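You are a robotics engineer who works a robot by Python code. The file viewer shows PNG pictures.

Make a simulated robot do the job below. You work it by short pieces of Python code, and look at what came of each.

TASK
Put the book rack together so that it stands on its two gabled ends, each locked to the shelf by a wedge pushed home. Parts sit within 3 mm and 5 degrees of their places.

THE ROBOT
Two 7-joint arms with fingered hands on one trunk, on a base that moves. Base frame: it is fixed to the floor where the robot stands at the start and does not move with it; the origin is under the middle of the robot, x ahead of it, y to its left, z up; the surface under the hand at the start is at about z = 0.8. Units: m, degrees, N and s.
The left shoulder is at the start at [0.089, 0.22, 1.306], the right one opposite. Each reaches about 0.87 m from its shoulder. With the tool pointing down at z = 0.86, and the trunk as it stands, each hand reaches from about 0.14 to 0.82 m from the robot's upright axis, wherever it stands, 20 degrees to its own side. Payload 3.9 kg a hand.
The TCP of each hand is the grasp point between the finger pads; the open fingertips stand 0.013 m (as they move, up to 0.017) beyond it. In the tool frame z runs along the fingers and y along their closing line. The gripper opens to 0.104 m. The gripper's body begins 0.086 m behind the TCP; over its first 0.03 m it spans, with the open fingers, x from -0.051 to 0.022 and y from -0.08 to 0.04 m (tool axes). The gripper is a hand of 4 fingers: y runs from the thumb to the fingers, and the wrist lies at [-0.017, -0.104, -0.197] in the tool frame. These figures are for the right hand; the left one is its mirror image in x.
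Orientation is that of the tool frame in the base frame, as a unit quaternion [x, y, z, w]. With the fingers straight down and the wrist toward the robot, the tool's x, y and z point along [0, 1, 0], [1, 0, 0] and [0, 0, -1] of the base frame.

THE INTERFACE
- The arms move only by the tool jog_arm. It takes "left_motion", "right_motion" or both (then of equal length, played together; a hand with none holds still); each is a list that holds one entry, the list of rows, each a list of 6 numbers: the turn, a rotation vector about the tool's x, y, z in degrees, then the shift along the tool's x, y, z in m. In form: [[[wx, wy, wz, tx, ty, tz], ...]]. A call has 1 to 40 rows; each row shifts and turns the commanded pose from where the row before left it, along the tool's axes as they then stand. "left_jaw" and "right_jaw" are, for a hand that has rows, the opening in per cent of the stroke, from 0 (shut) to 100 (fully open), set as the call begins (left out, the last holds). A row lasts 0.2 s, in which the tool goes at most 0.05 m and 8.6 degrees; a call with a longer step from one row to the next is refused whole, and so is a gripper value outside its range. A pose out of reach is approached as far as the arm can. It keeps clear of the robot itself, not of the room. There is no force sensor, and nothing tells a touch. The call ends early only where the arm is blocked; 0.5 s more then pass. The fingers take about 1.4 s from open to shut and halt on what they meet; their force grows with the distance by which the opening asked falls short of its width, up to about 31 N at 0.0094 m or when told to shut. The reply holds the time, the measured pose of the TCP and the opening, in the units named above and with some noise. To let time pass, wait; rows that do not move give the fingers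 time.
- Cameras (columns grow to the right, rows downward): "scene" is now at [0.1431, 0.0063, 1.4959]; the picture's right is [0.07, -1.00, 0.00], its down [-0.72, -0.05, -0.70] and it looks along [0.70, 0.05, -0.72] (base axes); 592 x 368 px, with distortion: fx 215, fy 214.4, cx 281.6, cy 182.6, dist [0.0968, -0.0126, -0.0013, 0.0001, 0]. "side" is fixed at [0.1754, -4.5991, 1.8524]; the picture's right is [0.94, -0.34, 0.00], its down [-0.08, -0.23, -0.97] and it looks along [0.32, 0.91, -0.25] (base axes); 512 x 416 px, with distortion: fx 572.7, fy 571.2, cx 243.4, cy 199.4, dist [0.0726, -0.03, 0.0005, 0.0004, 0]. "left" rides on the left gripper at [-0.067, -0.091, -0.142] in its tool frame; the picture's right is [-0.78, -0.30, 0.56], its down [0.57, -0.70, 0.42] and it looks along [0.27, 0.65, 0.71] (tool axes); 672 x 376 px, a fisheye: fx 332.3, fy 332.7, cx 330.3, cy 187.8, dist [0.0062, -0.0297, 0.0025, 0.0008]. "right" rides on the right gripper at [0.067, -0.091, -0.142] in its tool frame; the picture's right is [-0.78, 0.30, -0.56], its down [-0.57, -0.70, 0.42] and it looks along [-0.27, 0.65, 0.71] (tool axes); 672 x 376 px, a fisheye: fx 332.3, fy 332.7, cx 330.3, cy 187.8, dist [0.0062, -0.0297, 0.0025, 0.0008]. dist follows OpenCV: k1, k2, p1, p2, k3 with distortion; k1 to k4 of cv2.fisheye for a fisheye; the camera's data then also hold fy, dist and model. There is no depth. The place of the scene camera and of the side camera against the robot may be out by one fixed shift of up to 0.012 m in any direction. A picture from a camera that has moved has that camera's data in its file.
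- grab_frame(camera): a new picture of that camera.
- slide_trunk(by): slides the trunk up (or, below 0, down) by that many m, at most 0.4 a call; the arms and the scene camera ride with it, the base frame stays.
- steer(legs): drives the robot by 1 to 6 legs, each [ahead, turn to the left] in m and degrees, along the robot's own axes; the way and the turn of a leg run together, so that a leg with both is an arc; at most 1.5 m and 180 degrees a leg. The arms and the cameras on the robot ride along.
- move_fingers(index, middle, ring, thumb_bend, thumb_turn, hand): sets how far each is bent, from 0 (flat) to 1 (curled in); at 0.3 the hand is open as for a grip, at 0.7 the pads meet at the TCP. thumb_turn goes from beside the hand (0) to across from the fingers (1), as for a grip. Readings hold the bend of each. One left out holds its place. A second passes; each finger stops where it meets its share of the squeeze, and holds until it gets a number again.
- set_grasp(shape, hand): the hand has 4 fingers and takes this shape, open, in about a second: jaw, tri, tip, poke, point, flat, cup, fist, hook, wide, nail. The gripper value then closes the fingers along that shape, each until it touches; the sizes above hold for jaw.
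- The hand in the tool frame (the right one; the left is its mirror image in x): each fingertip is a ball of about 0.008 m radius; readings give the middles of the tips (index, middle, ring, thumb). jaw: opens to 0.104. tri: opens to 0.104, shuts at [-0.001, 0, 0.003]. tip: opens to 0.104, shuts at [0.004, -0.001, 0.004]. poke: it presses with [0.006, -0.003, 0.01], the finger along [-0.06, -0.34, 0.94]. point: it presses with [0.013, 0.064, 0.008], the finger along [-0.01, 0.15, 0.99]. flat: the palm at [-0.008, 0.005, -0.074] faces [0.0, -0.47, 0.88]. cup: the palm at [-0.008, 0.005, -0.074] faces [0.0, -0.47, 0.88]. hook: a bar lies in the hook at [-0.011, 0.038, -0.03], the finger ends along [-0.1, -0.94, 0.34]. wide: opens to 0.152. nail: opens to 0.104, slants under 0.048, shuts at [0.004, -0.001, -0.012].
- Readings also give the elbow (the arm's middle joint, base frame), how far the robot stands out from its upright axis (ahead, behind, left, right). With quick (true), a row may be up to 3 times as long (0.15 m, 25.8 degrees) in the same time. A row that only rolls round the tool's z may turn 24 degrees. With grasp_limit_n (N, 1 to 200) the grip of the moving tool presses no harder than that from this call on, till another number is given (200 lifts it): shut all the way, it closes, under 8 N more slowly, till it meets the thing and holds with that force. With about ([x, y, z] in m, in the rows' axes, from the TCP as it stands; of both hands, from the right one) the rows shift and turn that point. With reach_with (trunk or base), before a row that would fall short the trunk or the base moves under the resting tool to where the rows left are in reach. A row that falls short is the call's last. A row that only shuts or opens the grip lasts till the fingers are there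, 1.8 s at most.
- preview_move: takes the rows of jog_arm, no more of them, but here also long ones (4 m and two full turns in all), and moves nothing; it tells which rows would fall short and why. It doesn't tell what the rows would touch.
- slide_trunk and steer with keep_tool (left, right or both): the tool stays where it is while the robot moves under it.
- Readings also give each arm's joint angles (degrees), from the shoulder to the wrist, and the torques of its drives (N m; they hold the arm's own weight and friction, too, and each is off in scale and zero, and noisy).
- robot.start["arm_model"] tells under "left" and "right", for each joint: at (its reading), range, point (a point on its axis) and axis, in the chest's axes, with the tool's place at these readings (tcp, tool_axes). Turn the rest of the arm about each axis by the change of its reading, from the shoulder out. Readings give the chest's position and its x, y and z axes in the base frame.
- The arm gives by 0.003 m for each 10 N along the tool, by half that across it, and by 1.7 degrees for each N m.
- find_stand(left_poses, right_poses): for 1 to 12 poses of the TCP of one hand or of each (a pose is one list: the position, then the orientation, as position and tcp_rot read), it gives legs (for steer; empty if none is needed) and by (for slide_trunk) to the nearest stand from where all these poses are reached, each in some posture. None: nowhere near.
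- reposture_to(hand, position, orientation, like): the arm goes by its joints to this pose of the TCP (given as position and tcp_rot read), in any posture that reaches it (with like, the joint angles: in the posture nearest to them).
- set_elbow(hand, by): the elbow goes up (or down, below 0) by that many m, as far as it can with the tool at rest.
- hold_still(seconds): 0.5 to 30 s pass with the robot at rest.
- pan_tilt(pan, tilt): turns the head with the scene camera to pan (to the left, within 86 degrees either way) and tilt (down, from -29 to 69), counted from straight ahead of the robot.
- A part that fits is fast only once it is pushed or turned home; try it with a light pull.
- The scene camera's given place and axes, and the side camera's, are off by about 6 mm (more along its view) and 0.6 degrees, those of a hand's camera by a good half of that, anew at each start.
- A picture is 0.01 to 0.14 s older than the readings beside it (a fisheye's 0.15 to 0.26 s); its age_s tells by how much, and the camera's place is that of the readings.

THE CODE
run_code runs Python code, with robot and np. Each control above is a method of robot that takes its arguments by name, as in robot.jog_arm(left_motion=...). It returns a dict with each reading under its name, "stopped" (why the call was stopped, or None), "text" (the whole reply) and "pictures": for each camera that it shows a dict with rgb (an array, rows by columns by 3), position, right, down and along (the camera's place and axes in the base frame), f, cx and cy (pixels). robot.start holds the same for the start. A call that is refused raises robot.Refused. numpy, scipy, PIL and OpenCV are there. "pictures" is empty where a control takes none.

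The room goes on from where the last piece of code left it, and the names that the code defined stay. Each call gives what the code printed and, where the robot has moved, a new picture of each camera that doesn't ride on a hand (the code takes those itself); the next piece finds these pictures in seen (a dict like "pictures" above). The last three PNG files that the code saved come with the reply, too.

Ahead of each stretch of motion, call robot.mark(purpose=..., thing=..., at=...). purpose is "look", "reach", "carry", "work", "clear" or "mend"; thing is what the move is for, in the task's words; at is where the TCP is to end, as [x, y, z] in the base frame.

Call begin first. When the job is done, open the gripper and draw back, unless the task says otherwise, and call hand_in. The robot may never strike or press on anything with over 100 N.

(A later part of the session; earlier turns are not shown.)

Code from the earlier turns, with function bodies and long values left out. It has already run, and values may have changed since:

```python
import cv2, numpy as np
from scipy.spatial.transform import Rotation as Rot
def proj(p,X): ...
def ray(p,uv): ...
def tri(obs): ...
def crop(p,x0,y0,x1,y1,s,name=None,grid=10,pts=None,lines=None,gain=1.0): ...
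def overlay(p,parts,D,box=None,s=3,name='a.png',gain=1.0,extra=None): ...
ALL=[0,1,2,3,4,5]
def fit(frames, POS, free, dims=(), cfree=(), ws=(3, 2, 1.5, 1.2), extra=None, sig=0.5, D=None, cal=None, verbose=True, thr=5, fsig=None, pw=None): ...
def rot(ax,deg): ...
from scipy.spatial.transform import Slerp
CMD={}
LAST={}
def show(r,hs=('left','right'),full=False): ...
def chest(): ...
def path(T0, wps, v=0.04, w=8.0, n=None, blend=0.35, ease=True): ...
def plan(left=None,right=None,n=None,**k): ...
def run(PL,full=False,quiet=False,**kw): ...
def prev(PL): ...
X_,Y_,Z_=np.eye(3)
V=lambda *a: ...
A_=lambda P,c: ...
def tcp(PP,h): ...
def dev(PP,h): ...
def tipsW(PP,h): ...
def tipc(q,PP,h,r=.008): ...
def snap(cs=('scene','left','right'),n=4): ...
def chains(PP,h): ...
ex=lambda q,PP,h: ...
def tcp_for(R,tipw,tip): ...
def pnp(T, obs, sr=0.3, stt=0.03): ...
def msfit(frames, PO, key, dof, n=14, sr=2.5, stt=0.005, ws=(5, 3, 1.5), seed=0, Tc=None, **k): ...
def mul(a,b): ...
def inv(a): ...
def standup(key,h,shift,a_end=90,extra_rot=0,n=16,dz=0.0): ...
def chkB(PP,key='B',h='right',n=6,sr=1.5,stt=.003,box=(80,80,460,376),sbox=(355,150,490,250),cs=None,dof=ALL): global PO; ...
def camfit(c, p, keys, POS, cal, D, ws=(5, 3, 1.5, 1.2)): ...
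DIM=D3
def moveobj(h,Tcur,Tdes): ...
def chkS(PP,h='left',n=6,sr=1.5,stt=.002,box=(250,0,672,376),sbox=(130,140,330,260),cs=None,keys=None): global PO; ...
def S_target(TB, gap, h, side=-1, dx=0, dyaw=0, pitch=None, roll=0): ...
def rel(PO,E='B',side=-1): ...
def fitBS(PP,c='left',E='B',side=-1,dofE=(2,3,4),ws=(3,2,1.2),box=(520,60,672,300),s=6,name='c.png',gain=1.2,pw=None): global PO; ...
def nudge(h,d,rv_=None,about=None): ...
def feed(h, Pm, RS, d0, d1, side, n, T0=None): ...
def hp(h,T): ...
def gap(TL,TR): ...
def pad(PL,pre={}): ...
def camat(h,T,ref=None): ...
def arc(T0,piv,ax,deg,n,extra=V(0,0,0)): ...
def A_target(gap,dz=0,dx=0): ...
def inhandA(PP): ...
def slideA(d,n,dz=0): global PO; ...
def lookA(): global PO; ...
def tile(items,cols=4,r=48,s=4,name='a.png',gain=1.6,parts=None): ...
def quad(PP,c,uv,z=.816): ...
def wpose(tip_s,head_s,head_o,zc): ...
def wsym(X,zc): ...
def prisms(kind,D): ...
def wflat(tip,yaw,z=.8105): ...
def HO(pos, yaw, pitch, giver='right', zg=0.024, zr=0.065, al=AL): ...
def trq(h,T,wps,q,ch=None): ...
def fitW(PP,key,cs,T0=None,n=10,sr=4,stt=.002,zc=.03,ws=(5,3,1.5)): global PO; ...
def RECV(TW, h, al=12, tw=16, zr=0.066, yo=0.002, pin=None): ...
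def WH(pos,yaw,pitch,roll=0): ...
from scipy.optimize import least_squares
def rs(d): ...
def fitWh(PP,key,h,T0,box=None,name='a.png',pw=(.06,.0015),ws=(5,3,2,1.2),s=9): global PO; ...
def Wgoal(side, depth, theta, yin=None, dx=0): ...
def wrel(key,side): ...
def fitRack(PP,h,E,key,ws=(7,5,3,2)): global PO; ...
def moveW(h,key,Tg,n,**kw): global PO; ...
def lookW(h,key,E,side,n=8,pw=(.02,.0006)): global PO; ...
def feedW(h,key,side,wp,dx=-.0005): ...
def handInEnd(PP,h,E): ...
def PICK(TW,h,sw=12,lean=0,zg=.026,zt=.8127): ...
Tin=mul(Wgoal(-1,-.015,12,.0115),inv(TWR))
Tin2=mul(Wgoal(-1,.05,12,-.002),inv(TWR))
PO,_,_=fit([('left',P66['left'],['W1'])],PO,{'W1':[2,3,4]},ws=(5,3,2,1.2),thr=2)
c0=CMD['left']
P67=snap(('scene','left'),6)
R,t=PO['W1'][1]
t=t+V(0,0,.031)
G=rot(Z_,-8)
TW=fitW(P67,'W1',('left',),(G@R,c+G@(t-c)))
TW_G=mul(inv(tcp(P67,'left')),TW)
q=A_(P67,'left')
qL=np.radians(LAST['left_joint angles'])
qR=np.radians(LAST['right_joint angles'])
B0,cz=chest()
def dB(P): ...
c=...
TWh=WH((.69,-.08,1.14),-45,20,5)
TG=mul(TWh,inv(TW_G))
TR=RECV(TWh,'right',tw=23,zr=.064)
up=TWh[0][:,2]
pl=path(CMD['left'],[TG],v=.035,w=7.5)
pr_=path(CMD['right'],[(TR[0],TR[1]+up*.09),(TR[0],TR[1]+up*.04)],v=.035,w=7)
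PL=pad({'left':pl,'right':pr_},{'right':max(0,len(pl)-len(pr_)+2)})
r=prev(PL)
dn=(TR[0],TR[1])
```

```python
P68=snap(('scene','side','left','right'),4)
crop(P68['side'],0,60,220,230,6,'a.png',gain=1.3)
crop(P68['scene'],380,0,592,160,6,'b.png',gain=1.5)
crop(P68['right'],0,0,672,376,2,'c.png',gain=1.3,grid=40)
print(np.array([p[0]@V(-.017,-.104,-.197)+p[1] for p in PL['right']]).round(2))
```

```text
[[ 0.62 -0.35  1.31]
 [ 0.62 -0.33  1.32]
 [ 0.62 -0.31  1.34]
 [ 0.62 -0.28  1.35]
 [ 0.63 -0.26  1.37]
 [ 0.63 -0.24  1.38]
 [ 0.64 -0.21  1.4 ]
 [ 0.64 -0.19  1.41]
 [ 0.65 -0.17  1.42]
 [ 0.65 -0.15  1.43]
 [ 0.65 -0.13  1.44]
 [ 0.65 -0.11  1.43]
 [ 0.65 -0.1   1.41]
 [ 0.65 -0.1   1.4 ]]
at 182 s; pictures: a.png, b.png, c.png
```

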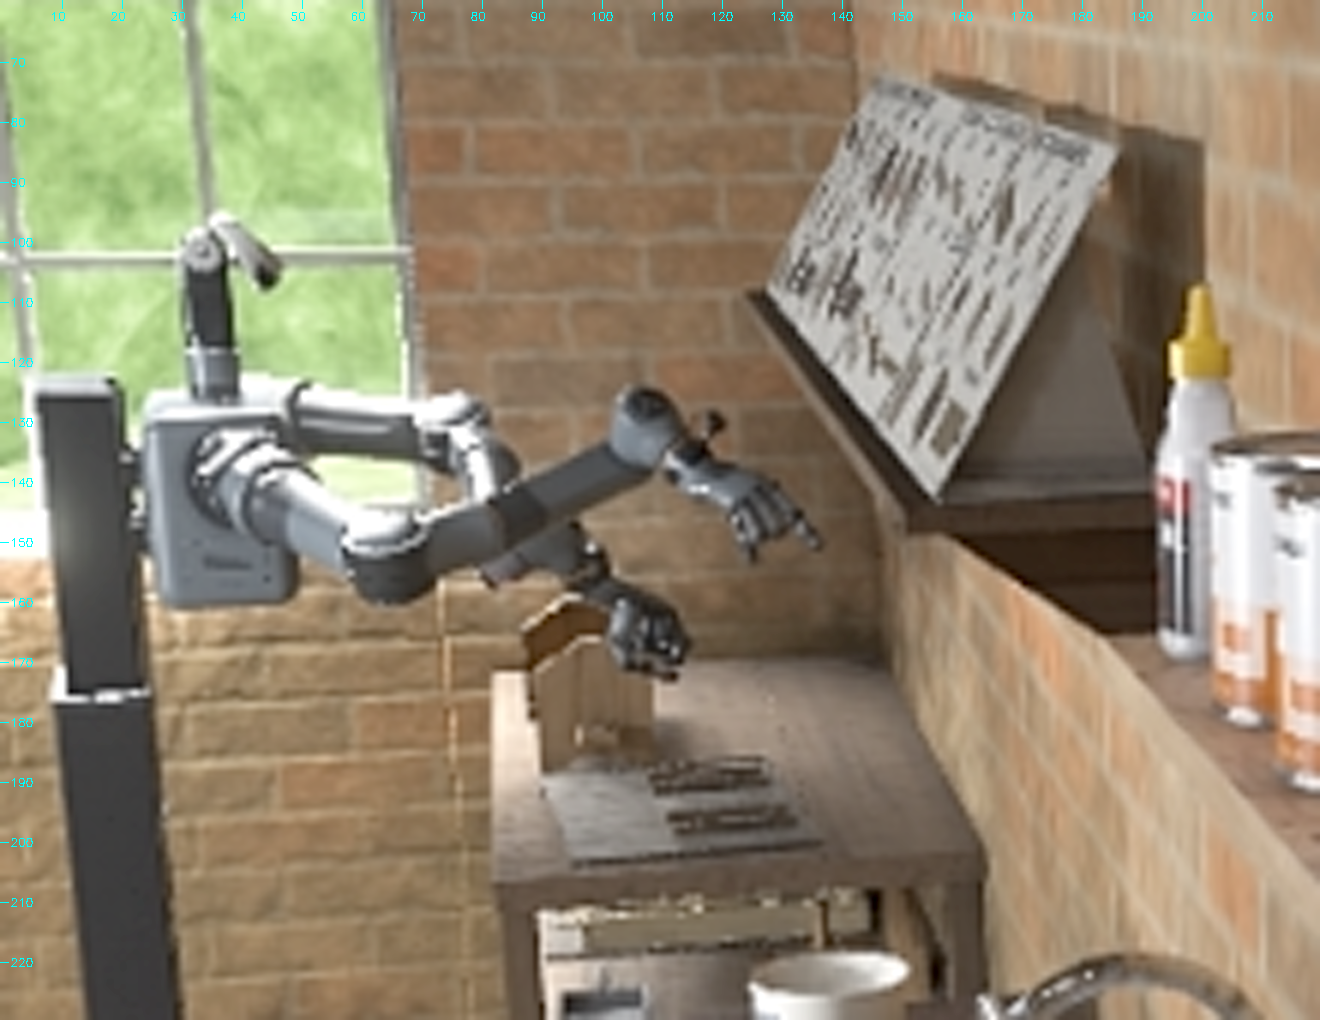

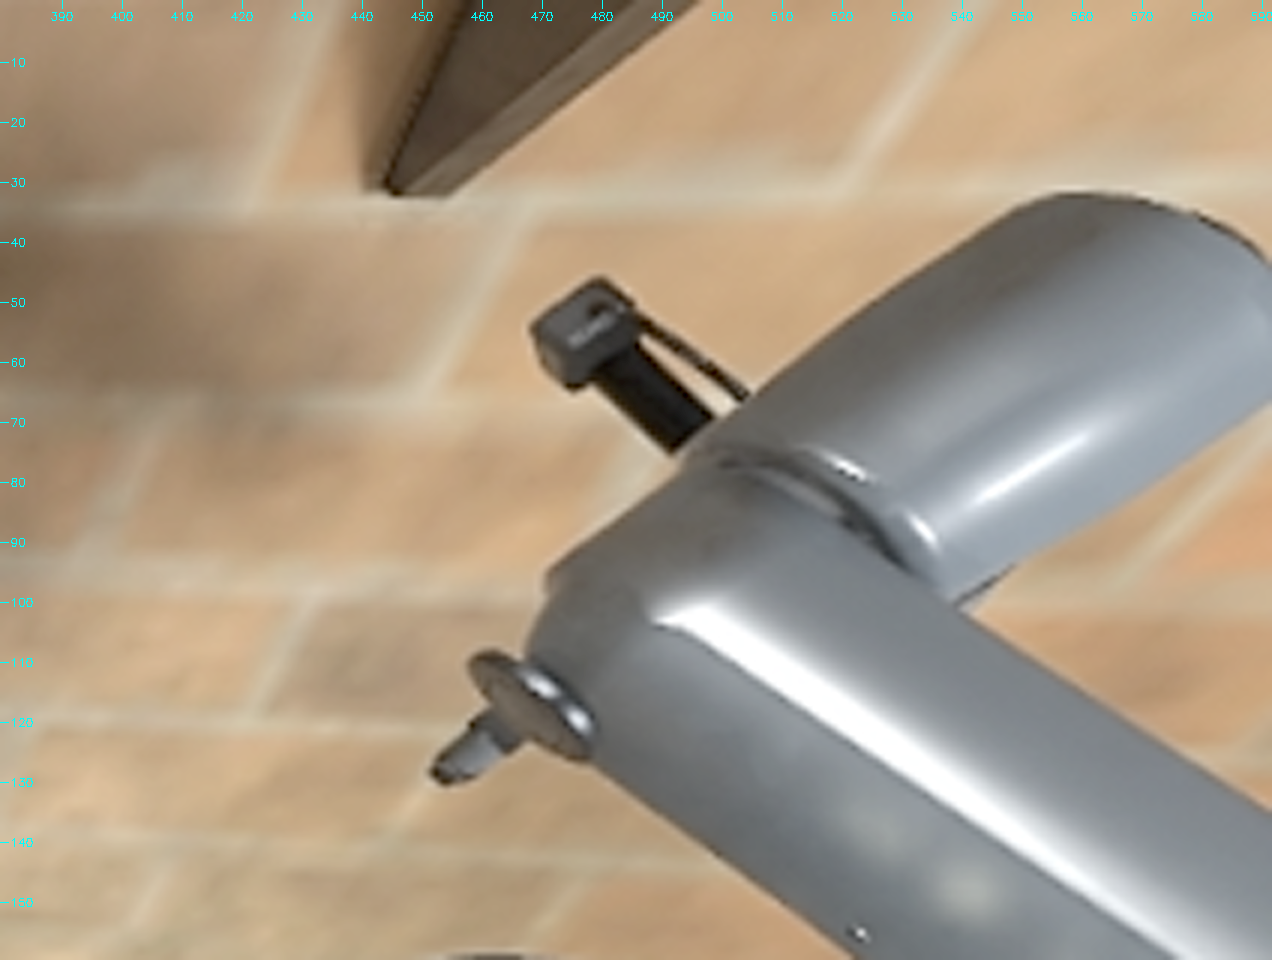

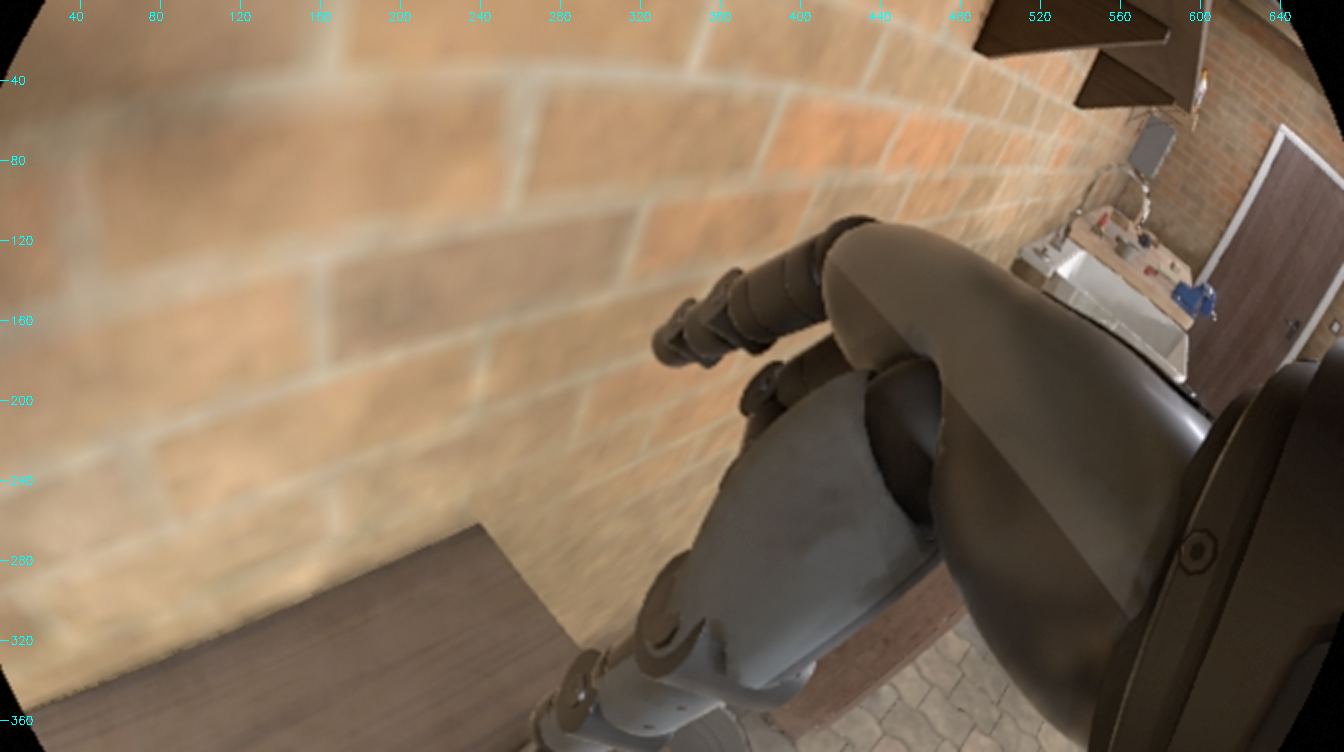

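```python
qs=A_(P68,'scene'); qr=A_(P68,'right'); qd=P68['side']
X,e=tri([(qs,(445,31)),(qr,(488,26))]); print('bracket foot',X,e)
def ony(p,uv,y): v=ray(p,uv)[0]; return p['position']+v*(y-p['position'][1])/v[1]
print('bracket tip',ony(qr,(584,18),X[1]))
for y in(-.45,-.35,-.25,-.1): print(y,ony(qd,(124.5,108),y).round(3))
def onx(p,uv,x): v=ray(p,uv)[0]; return p['position']+v*(x-p['position'][0])/v[0]
for x in(.78,.8,.82): print(x,onx(qd,(124.5,108),x).round(3),onx(qd,(151,146),x).round(3))
# is the shelf's end visible in the scene picture?
for p in[(.8,-.3,1.45),(.8,-.2,1.45),(1.,-.3,1.45)]: print(p,proj(qs,np.array([p]))[0].round(0),proj(qr,np.array([p]))[0].round(0))
```

```text
bracket foot [ 0.699  -0.2454  1.3136] [array([-6.5, 19.2]), array([-2221.9,  1166.5])]
bracket tip [ 0.7141 -0.2454  1.2718]
-0.45 [ 0.759 -0.45   1.466]
-0.35 [ 0.773 -0.35   1.456]
-0.25 [ 0.787 -0.25   1.447]
-0.1 [ 0.808 -0.1    1.433]
0.78 [ 0.78  -0.302  1.452] [ 0.78  -1.297  1.321]
0.8 [ 0.8   -0.16   1.439] [ 0.8   -1.188  1.304]
0.82 [ 0.82  -0.018  1.425] [ 0.82  -1.079  1.286]
(0.8, -0.3, 1.45) [501. -74.] [ 189. -454.]
(0.8, -0.2, 1.45) [433. -70.] [-291. -613.]
(1.0, -0.3, 1.45) [446. -68.] [  72. -217.]
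at 182 s; pictures: none, as the robot has not moved
```

```python
TWh=WH((.675,-.055,1.125),-45,18,5); TG=mul(TWh,inv(TW_G)); TR=RECV(TWh,'right',tw=23,zr=.064); up=TWh[0][:,2]
pl=path(CMD['left'],[TG],v=.035,w=7.5)
pr_=path(CMD['right'],[(TR[0],TR[1]+up*.075+V(-.01,0,0)),(TR[0],TR[1]+up*.04)],v=.035,w=7)
PL=pad({'left':pl,'right':pr_},{'right':max(0,len(pl)-len(pr_)+2)})
print(len(pl),len(pr_),np.array([gap(a,b) for a,b in zip(PL['left'],PL['right'])]).round(3))
print(np.array([p[0]@V(-.017,-.104,-.197)+p[1] for p in PL['right']]).round(2)[[0,4,8,-3,-1]])
a=trq('left',CMD['left'],[TG],np.radians(LAST['left_joint angles'])); print(a[1:4],dB(a[4]))
r=prev(PL)
if 'every row is in reach' in r:
    robot.mark(purpose='carry',thing='wedge',at=list(TG[1]))
    r=run(PL,full=True,right_jaw=30)
    P69=snap(('scene','left','right'),6); dev(P69,'right'); dev(P69,'left')
    TW=fitW(P69,'W1',('left',),mul(tcp(P69,'left'),TW_G),n=5,sr=2)
    TW_G2=mul(inv(tcp(P69,'left')),TW); print('in tool',TW_G2[1],'change',Rot.from_matrix(TW_G[0].T@TW_G2[0]).as_rotvec(degrees=True).round(1))
    print('right tips in wedge frame',((tipsW(P69,'right')-TW[1])@TW[0])[[0,3]])
    q=A_(P69,'left'); overlay(q,{'W1':PO['W1']},DIM,box=(250,60,650,330),s=3,name='a.png',gain=1.4,extra=tipc(q,P69,'right'))
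    q=A_(P69,'right'); overlay(q,{'W1':PO['W1']},DIM,box=(180,150,400,376),s=5,name='b.png',gain=1.4,extra=tipc(q,P69,'left')+tipc(q,P69,'right'))
```

```text
12 14 [0.075 0.092 0.096 0.102 0.109 0.114 0.118 0.122 0.113 0.104 0.096 0.081 0.059 0.049]
[[ 0.62 -0.35  1.31]
 [ 0.62 -0.25  1.35]
 [ 0.62 -0.15  1.39]
 [ 0.62 -0.08  1.41]
 [ 0.63 -0.07  1.38]]
(np.float64(3.2746517690884924e-16), np.float64(12.004521017644706), np.float64(11.592511179334148)) 0.15075016152539378
every row is in reach
left fingertips at the last pose, as now bent (base frame): [[0.676, -0.034, 1.09], [0.634, -0.015, 1.076], [0.625, -0.013, 1.058], [0.656, -0.052, 1.086]]
right fingertips at the last pose, as now bent (base frame): [[0.709, -0.117, 1.139], [0.667, -0.091, 1.205], [0.648, -0.098, 1.211], [0.659, -0.02, 1.186]]
t 187.7 stopped None
left [ 0.6755 -0.0497  1.0832] w 0.0082  dev mm [-0.6 -0.4  1.3] deg [ 0.24  0.05 -0.1 ] 
   q [31.4, 28.5, -61.3, 110.6, -37.7, -67.3, 172.4] elb [0.3343, 0.3248, 1.0192] bend [0.75, 0.97, 0.99, 0.5, 1.0]
   tips [[-0.0081, 0.0094, -0.0115], [0.0112, -0.0036, -0.0535], [0.0306, -0.0061, -0.06], [0.0006, -0.0157, -0.0134]] 
   tau [11.51, -0.61, 5.13, 6.26, -1.29, 0.06, -0.25]
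right [ 0.6771 -0.0727  1.1632] w 0.0326  dev mm [ 0.7 -1.3  0.5] deg [-0.18  0.39 -0.01] 
   q [88.8, 52.2, -63.1, 102.5, 86.8, -105.8, 140.3] elb [0.4347, -0.3526, 1.3046] bend [0.58, 0.93, 0.95, 0.58, 1.0]
   tips [[0.0082, 0.0231, 0.0038], [-0.0106, -0.0035, -0.0455], [-0.0294, -0.0073, -0.0537], [-0.0001, -0.0233, 0.0035]] 
   tau [15.86, 5.07, 9.57, -0.73, -1.27, -0.07, 0.06]
right tcp [ 0.6781 -0.0739  1.1632] dev [ 1.7 -2.5  0.5] [-0.09  0.46 -0.  ]
left tcp [ 0.6767 -0.0484  1.0832] dev [0.5 0.8 1.3] [ 0.16 -0.07  0.03]
score 100.8
res [(0, 'W1', 111, 0.13)]
W1 [ 0.6637 -0.0356  1.0645] rot [ -5.88 -19.37 137.66] sd [0.7  1.93 0.98 1.72 0.48 0.35]
in tool [ 0.0198  0.0026 -0.0168] change [ 0.1 -1.5  2.3]
right tips in wedge frame [[-0.0261  0.0096  0.103 ]
 [ 0.0194 -0.0027  0.1044]]
at 188 s; pictures: scene, side, a.png, b.png
```

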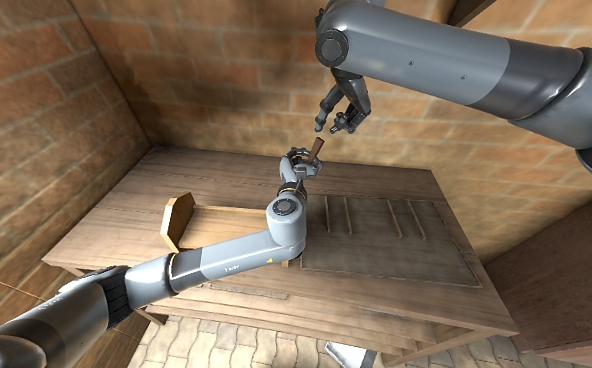

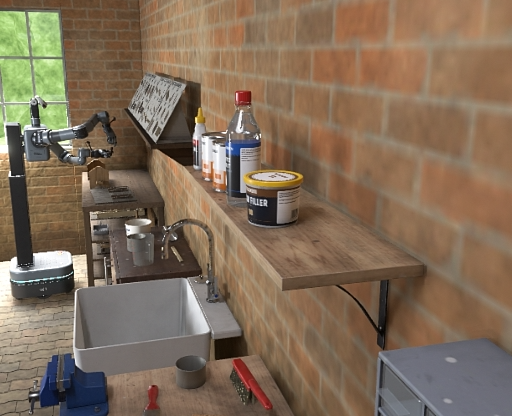

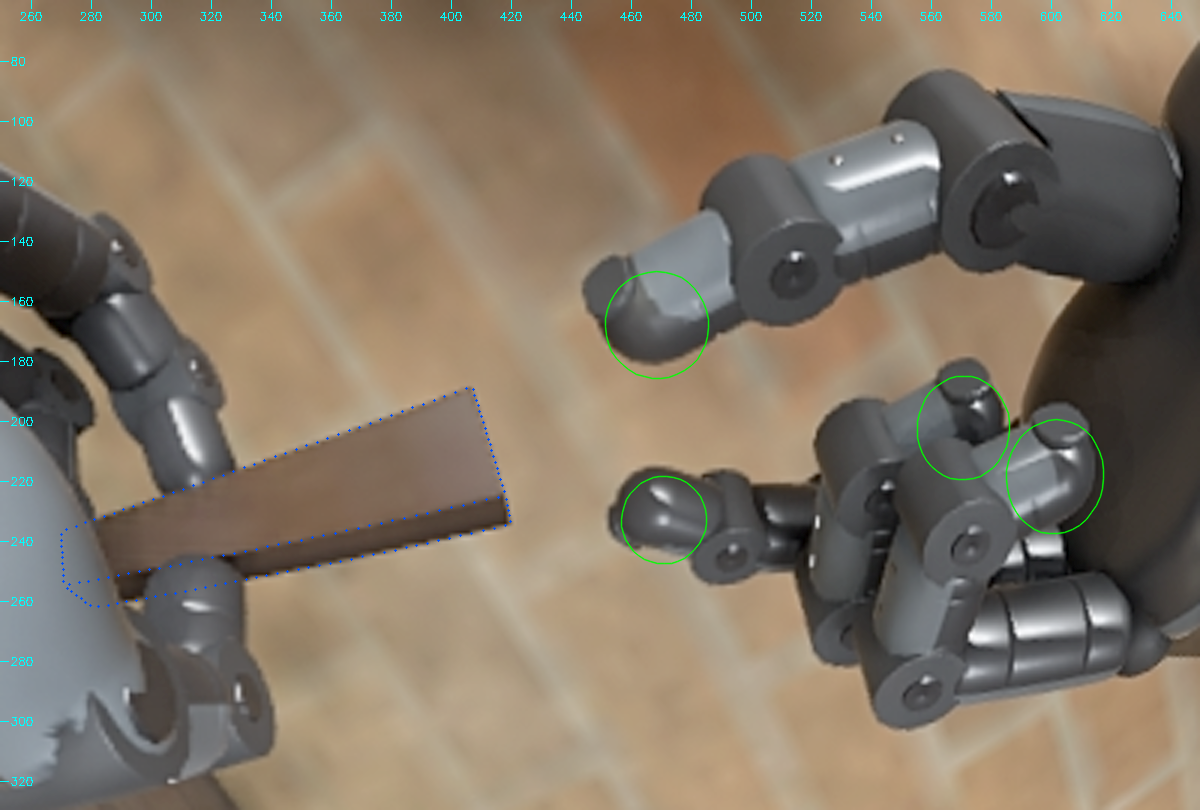

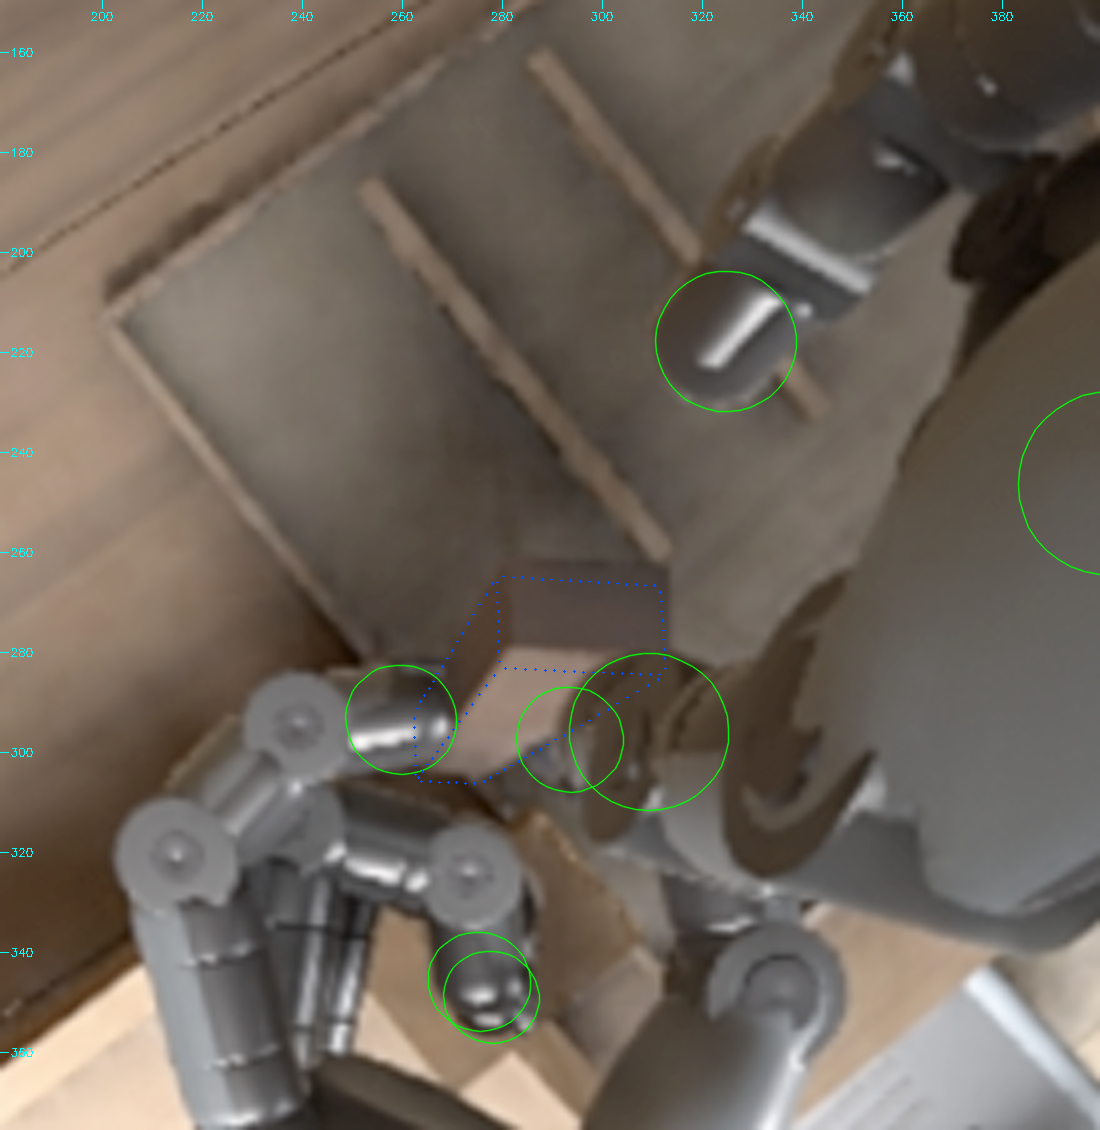

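```python
P_,_,_=fit([('right',P69['right'],['W1'])],PO,{'W1':[3,4,5]},ws=(6,4,2,1.2),thr=2,pw={'W1':(.02,.003)})
P6d,_,_=fit([('right',P69['right'],['W1'])],P_,{'W1':ALL},ws=(2,1.2),thr=2,pw={'W1':(.04,.003)}); print('rot diff',Rot.from_matrix(TW[0].T@P6d['W1'][1][0]).as_rotvec(degrees=True))
qL_=A_(P69,'left'); qR_=A_(P69,'right'); hc=TW[0]@V(0,0,.075)+TW[1]; T6=P6d['W1'][1]
uvh=proj(qR_,(T6[0]@V(0,0,.075)+T6[1])[None])[0]; ti=tipsW(P69,'right')
def rs(d): return np.r_[(proj(qR_,(hc+d)[None])[0]-uvh)/.5,(proj(qL_,(ti[0]-d)[None])[0]-np.array([468.,229.5]))/1.5,d/.004]
s=least_squares(rs,np.zeros(3),x_scale=.001); dRL=s.x; print('offset',dRL,dRL@TW[0],s.fun.round(2))
Rw=Slerp([0,1],Rot.from_matrix([TW[0],T6[0]]))(.6).as_matrix(); TWr=(Rw,hc+dRL-Rw@V(0,0,.075))
overlay(qR_,{'W1':('wedge',TWr)},DIM,box=(240,240,340,320),s=10,name='a.png',gain=1.6)
TR=RECV(TWr,'right',al=12,tw=21,zr=.064,yo=.0015,pin=V(.0038,-.002,.0038))
Tc=mul(mul(TR,inv(tcp(P69,'right'))),CMD['right']); print(Tc[1]-CMD['right'][1],Rot.from_matrix(Tc[0]@CMD['right'][0].T).as_rotvec(degrees=True))
prev(plan(right=[Tc],n=4))
```

```text
res [(0, 'W1', 57, 0.38)]
W1 [ 0.6648 -0.038   1.0648] rot [ -5.88 -19.37 137.66] sd [0.45 0.34 2.34]
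res [(0, 'W1', 59, 0.21)]
W1 [ 0.6641 -0.0375  1.0646] rot [ -5.9  -20.09 137.98] sd [0.75 0.52 1.3  0.61 0.77 2.35]
rot diff [ 0.0898 -0.7492  0.227 ]
offset [ 0.0011 -0.0025  0.0002] [-0.0023  0.0009  0.0011] [ 0.22 -0.04  0.45  0.53  0.29 -0.61  0.04]
[-0.0058  0.0109 -0.0364] [ 1.9868 -0.5938  4.3643]
every row is in reach
right fingertips at the last pose, as now bent (base frame): [[0.69, -0.075, 1.115], [0.662, -0.083, 1.167], [0.644, -0.091, 1.173], [0.663, -0.04, 1.134]]
at 188 s; pictures: scene, side, a.png
```

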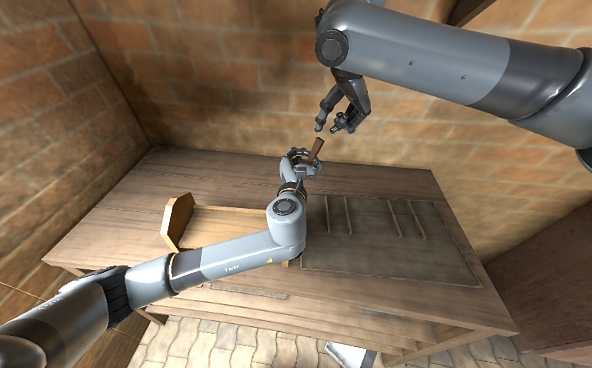

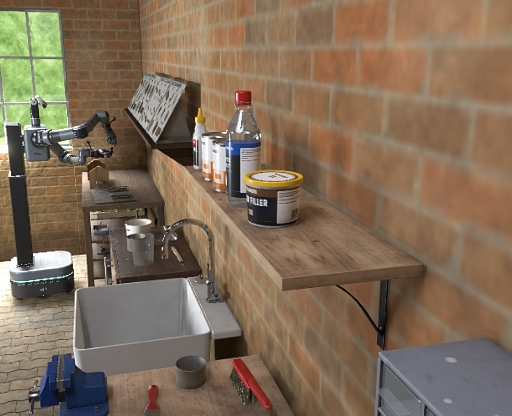

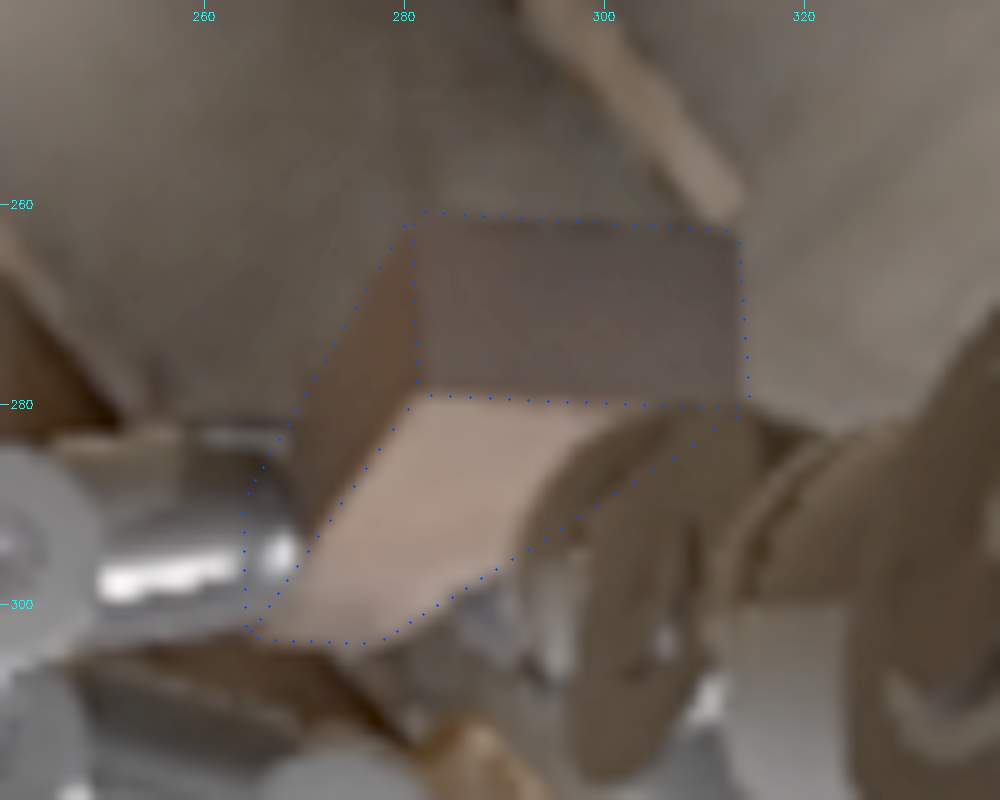

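```python
Tc=(Tc[0],Tc[1]+TWr[0][:,2]*.0005)
robot.mark(purpose='reach',thing='wedge',at=list(Tc[1]))
r=run(plan(right=[Tc],n=4),full=True,right_jaw=22)
P70=snap(('left','right'),6); dev(P70,'right'); dev(P70,'left')
T_=fitWh(P70,'W1','right',TWr,pw=(.015,.001),ws=(3,2,1.2))
crop(P70['left'],260,110,520,320,5,'b.png',gain=1.4)
```

```text
t 188.9 stopped None
right [ 0.6727 -0.0618  1.127 ] w 0.0201  dev mm [ 2.1 -1.2  0.3] deg [ 0.22  0.26 -0.24] 
   q [87.0, 54.0, -67.0, 106.7, 85.4, -97.9, 139.1] elb [0.4294, -0.3611, 1.2948] bend [0.62, 0.93, 0.95, 0.63, 1.0]
   tips [[0.0085, 0.0182, 0.0042], [-0.0106, -0.0035, -0.0455], [-0.0294, -0.0073, -0.0537], [0.0003, -0.0199, 0.0028]] 
   tau [16.38, 4.54, 9.7, -0.92, -1.17, -0.05, 0.01]
right tcp [ 0.6724 -0.0618  1.1276] dev [ 1.8 -1.1  0.9] [ 0.24  0.3  -0.12]
left tcp [ 0.6769 -0.0483  1.0827] dev [0.8 0.9 0.9] [ 0.17 -0.03  0.04]
moved [ 1.4  0.4 -0.2] [ 0.2  0.  -0. ] tips in wedge frame [[-0.0209  0.0031  0.0637]
 [ 0.0176 -0.0025  0.0665]]
at 189 s; pictures: scene, side, a.png, b.png
```

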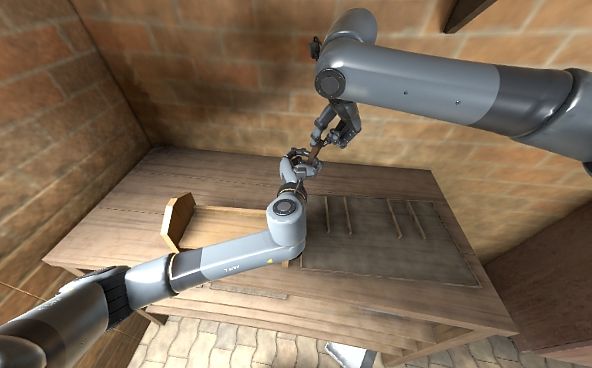

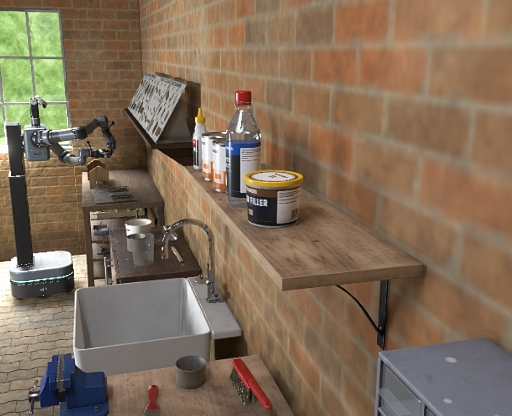

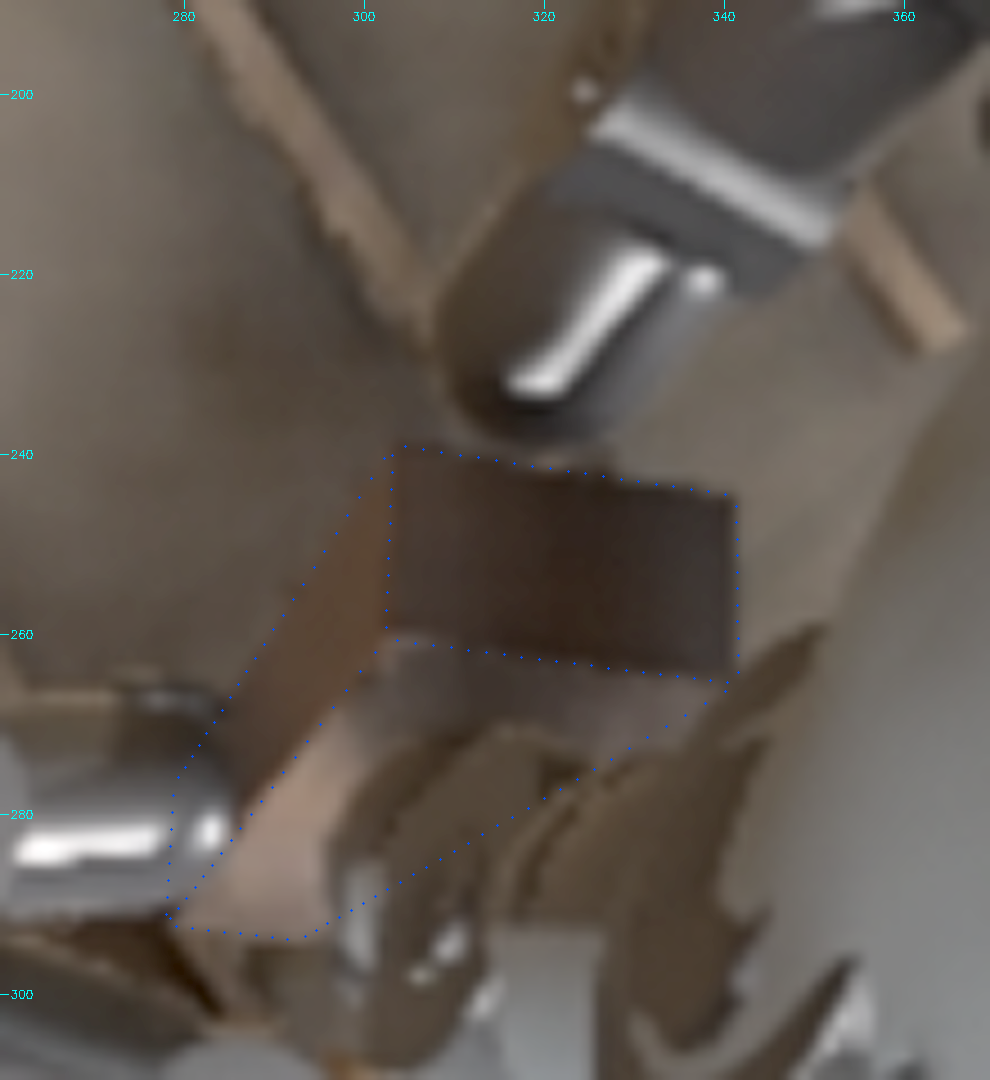

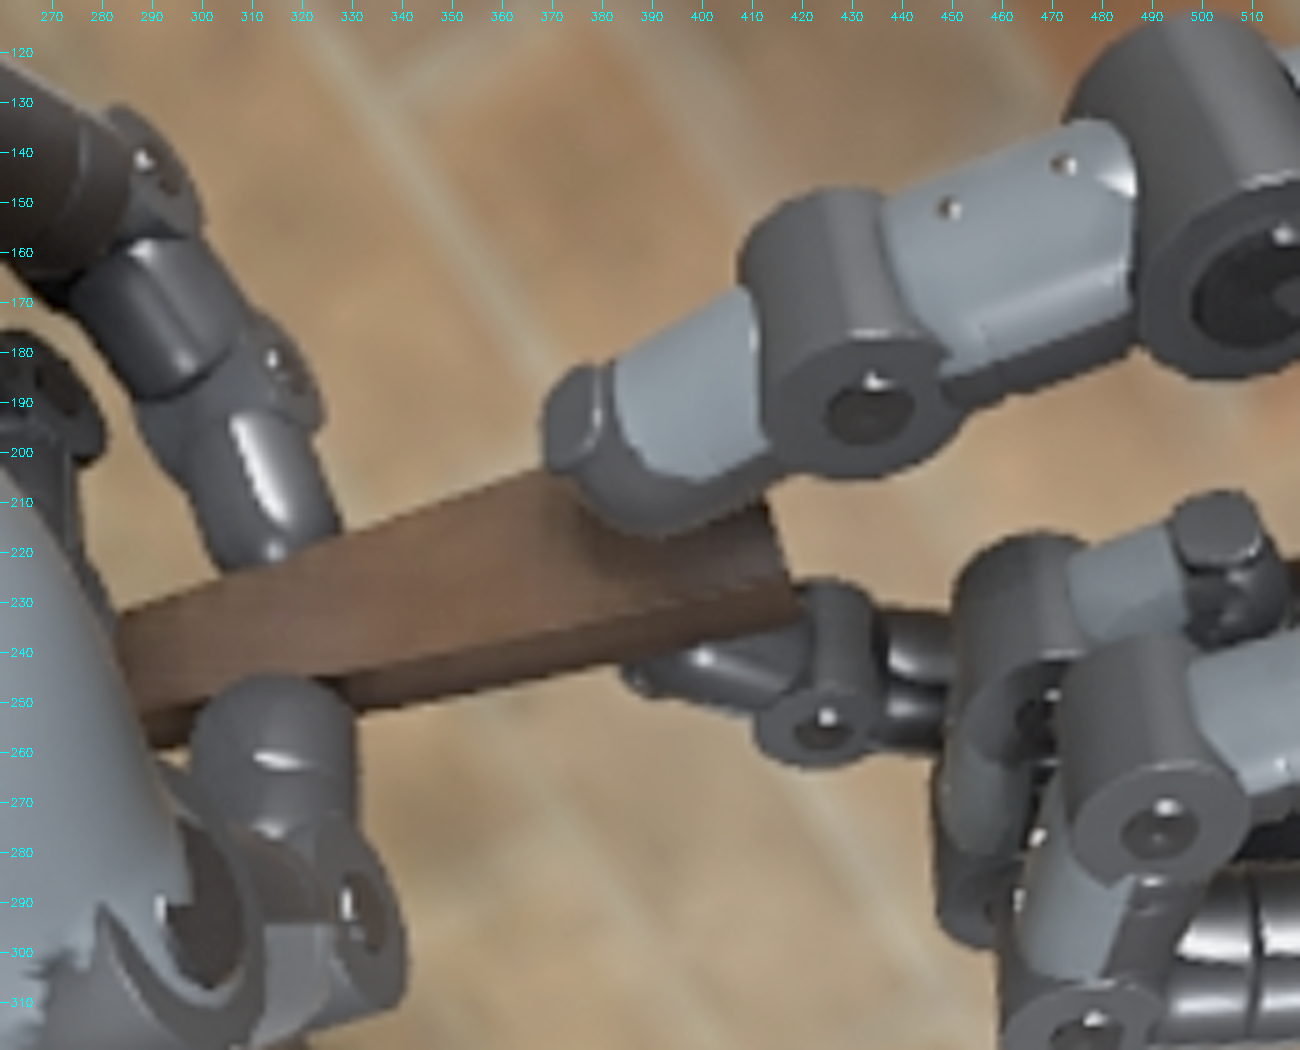

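```python
run(plan(right=[nudge('right',T_[0][:,1]*.0012)],n=1),quiet=True)
r=robot.jog_arm(right_motion=[[[0]*6]],right_jaw=0,grasp_limit_n=10); show(r,['right'],True)
P71=snap(('left','right'),5)
T_=fitWh(P71,'W1','right',PO['W1'][1],name='c.png')
if LAST['right_gripper_width']<.0115 and LAST['right_gripper_width']>.003:
    r=robot.jog_arm(left_motion=[[[0]*6]],left_jaw=32); show(r,['left','right'],True)
    P72=snap(('left','right'),8)
    T_=fitWh(P72,'W1','right',PO['W1'][1],pw=(.15,.002),ws=(8,5,3,2,1.2))
    q=A_(P72,'left'); overlay(q,{'W1':('wedge',(T_[0],T_[1]-dRL))},DIM,box=(260,130,480,310),s=6,name='b.png',gain=1.4)
```

```text
t 190.5 stopped None
right [ 0.6724 -0.0626  1.1276] w 0.0057  dev mm [ 2.6 -1.1  1. ] deg [ 0.2   0.35 -0.11] 
   q [86.9, 54.2, -67.0, 106.9, 85.4, -97.9, 139.1] elb [0.4288, -0.3647, 1.2963] bend [0.68, 0.96, 0.98, 0.68, 1.0]
   tips [[0.0084, 0.0101, 0.005], [-0.0116, -0.003, -0.0506], [-0.0297, -0.0063, -0.0586], [-0.0009, -0.0115, 0.0031]] 
   tau [16.4, 4.54, 9.46, -1.06, -1.29, -0.13, 0.06]
moved [0.7 0.3 0.2] [-1.1 -2.6 -1.2] tips in wedge frame [[-0.0116 -0.0003  0.0632]
 [ 0.012   0.0015  0.0639]]
t 191.9 stopped None
left [ 0.6756 -0.0497  1.0828] w 0.033  dev mm [-0.5 -0.4  0.9] deg [ 0.21 -0.03 -0.06] 
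   q [31.4, 28.5, -61.3, 110.4, -37.8, -67.2, 172.6] elb [0.3323, 0.322, 1.016] bend [0.69, 0.93, 0.95, 0.5, 1.0]
   tips [[-0.0093, 0.0229, -0.0115], [0.0113, -0.0039, -0.0455], [0.0299, -0.0071, -0.054], [0.0001, -0.0261, -0.0127]] 
   tau [11.34, 0.02, 5.26, 6.89, -1.32, 0.07, -0.34]
right [ 0.6724 -0.0627  1.1278] w 0.0058  dev mm [ 2.6 -1.2  1.2] deg [ 0.2   0.35 -0.11] 
   q [86.9, 54.3, -67.0, 106.9, 85.4, -97.9, 139.1] elb [0.4288, -0.3647, 1.2963] bend [0.68, 1.0, 1.0, 0.68, 1.0]
   tips [[0.0084, 0.0101, 0.005], [-0.0109, -0.0016, -0.0573], [-0.0302, -0.0038, -0.0659], [-0.0009, -0.0115, 0.0031]] 
   tau [16.19, 4.63, 9.54, -0.93, -1.22, -0.06, 0.05]
moved [-1.   0.9  0.1] [0.3 0.3 6.6] tips in wedge frame [[-0.0109  0.0005  0.0632]
 [ 0.0127 -0.0004  0.064 ]]
at 192 s; pictures: scene, side, c.png, a.png, b.png
```

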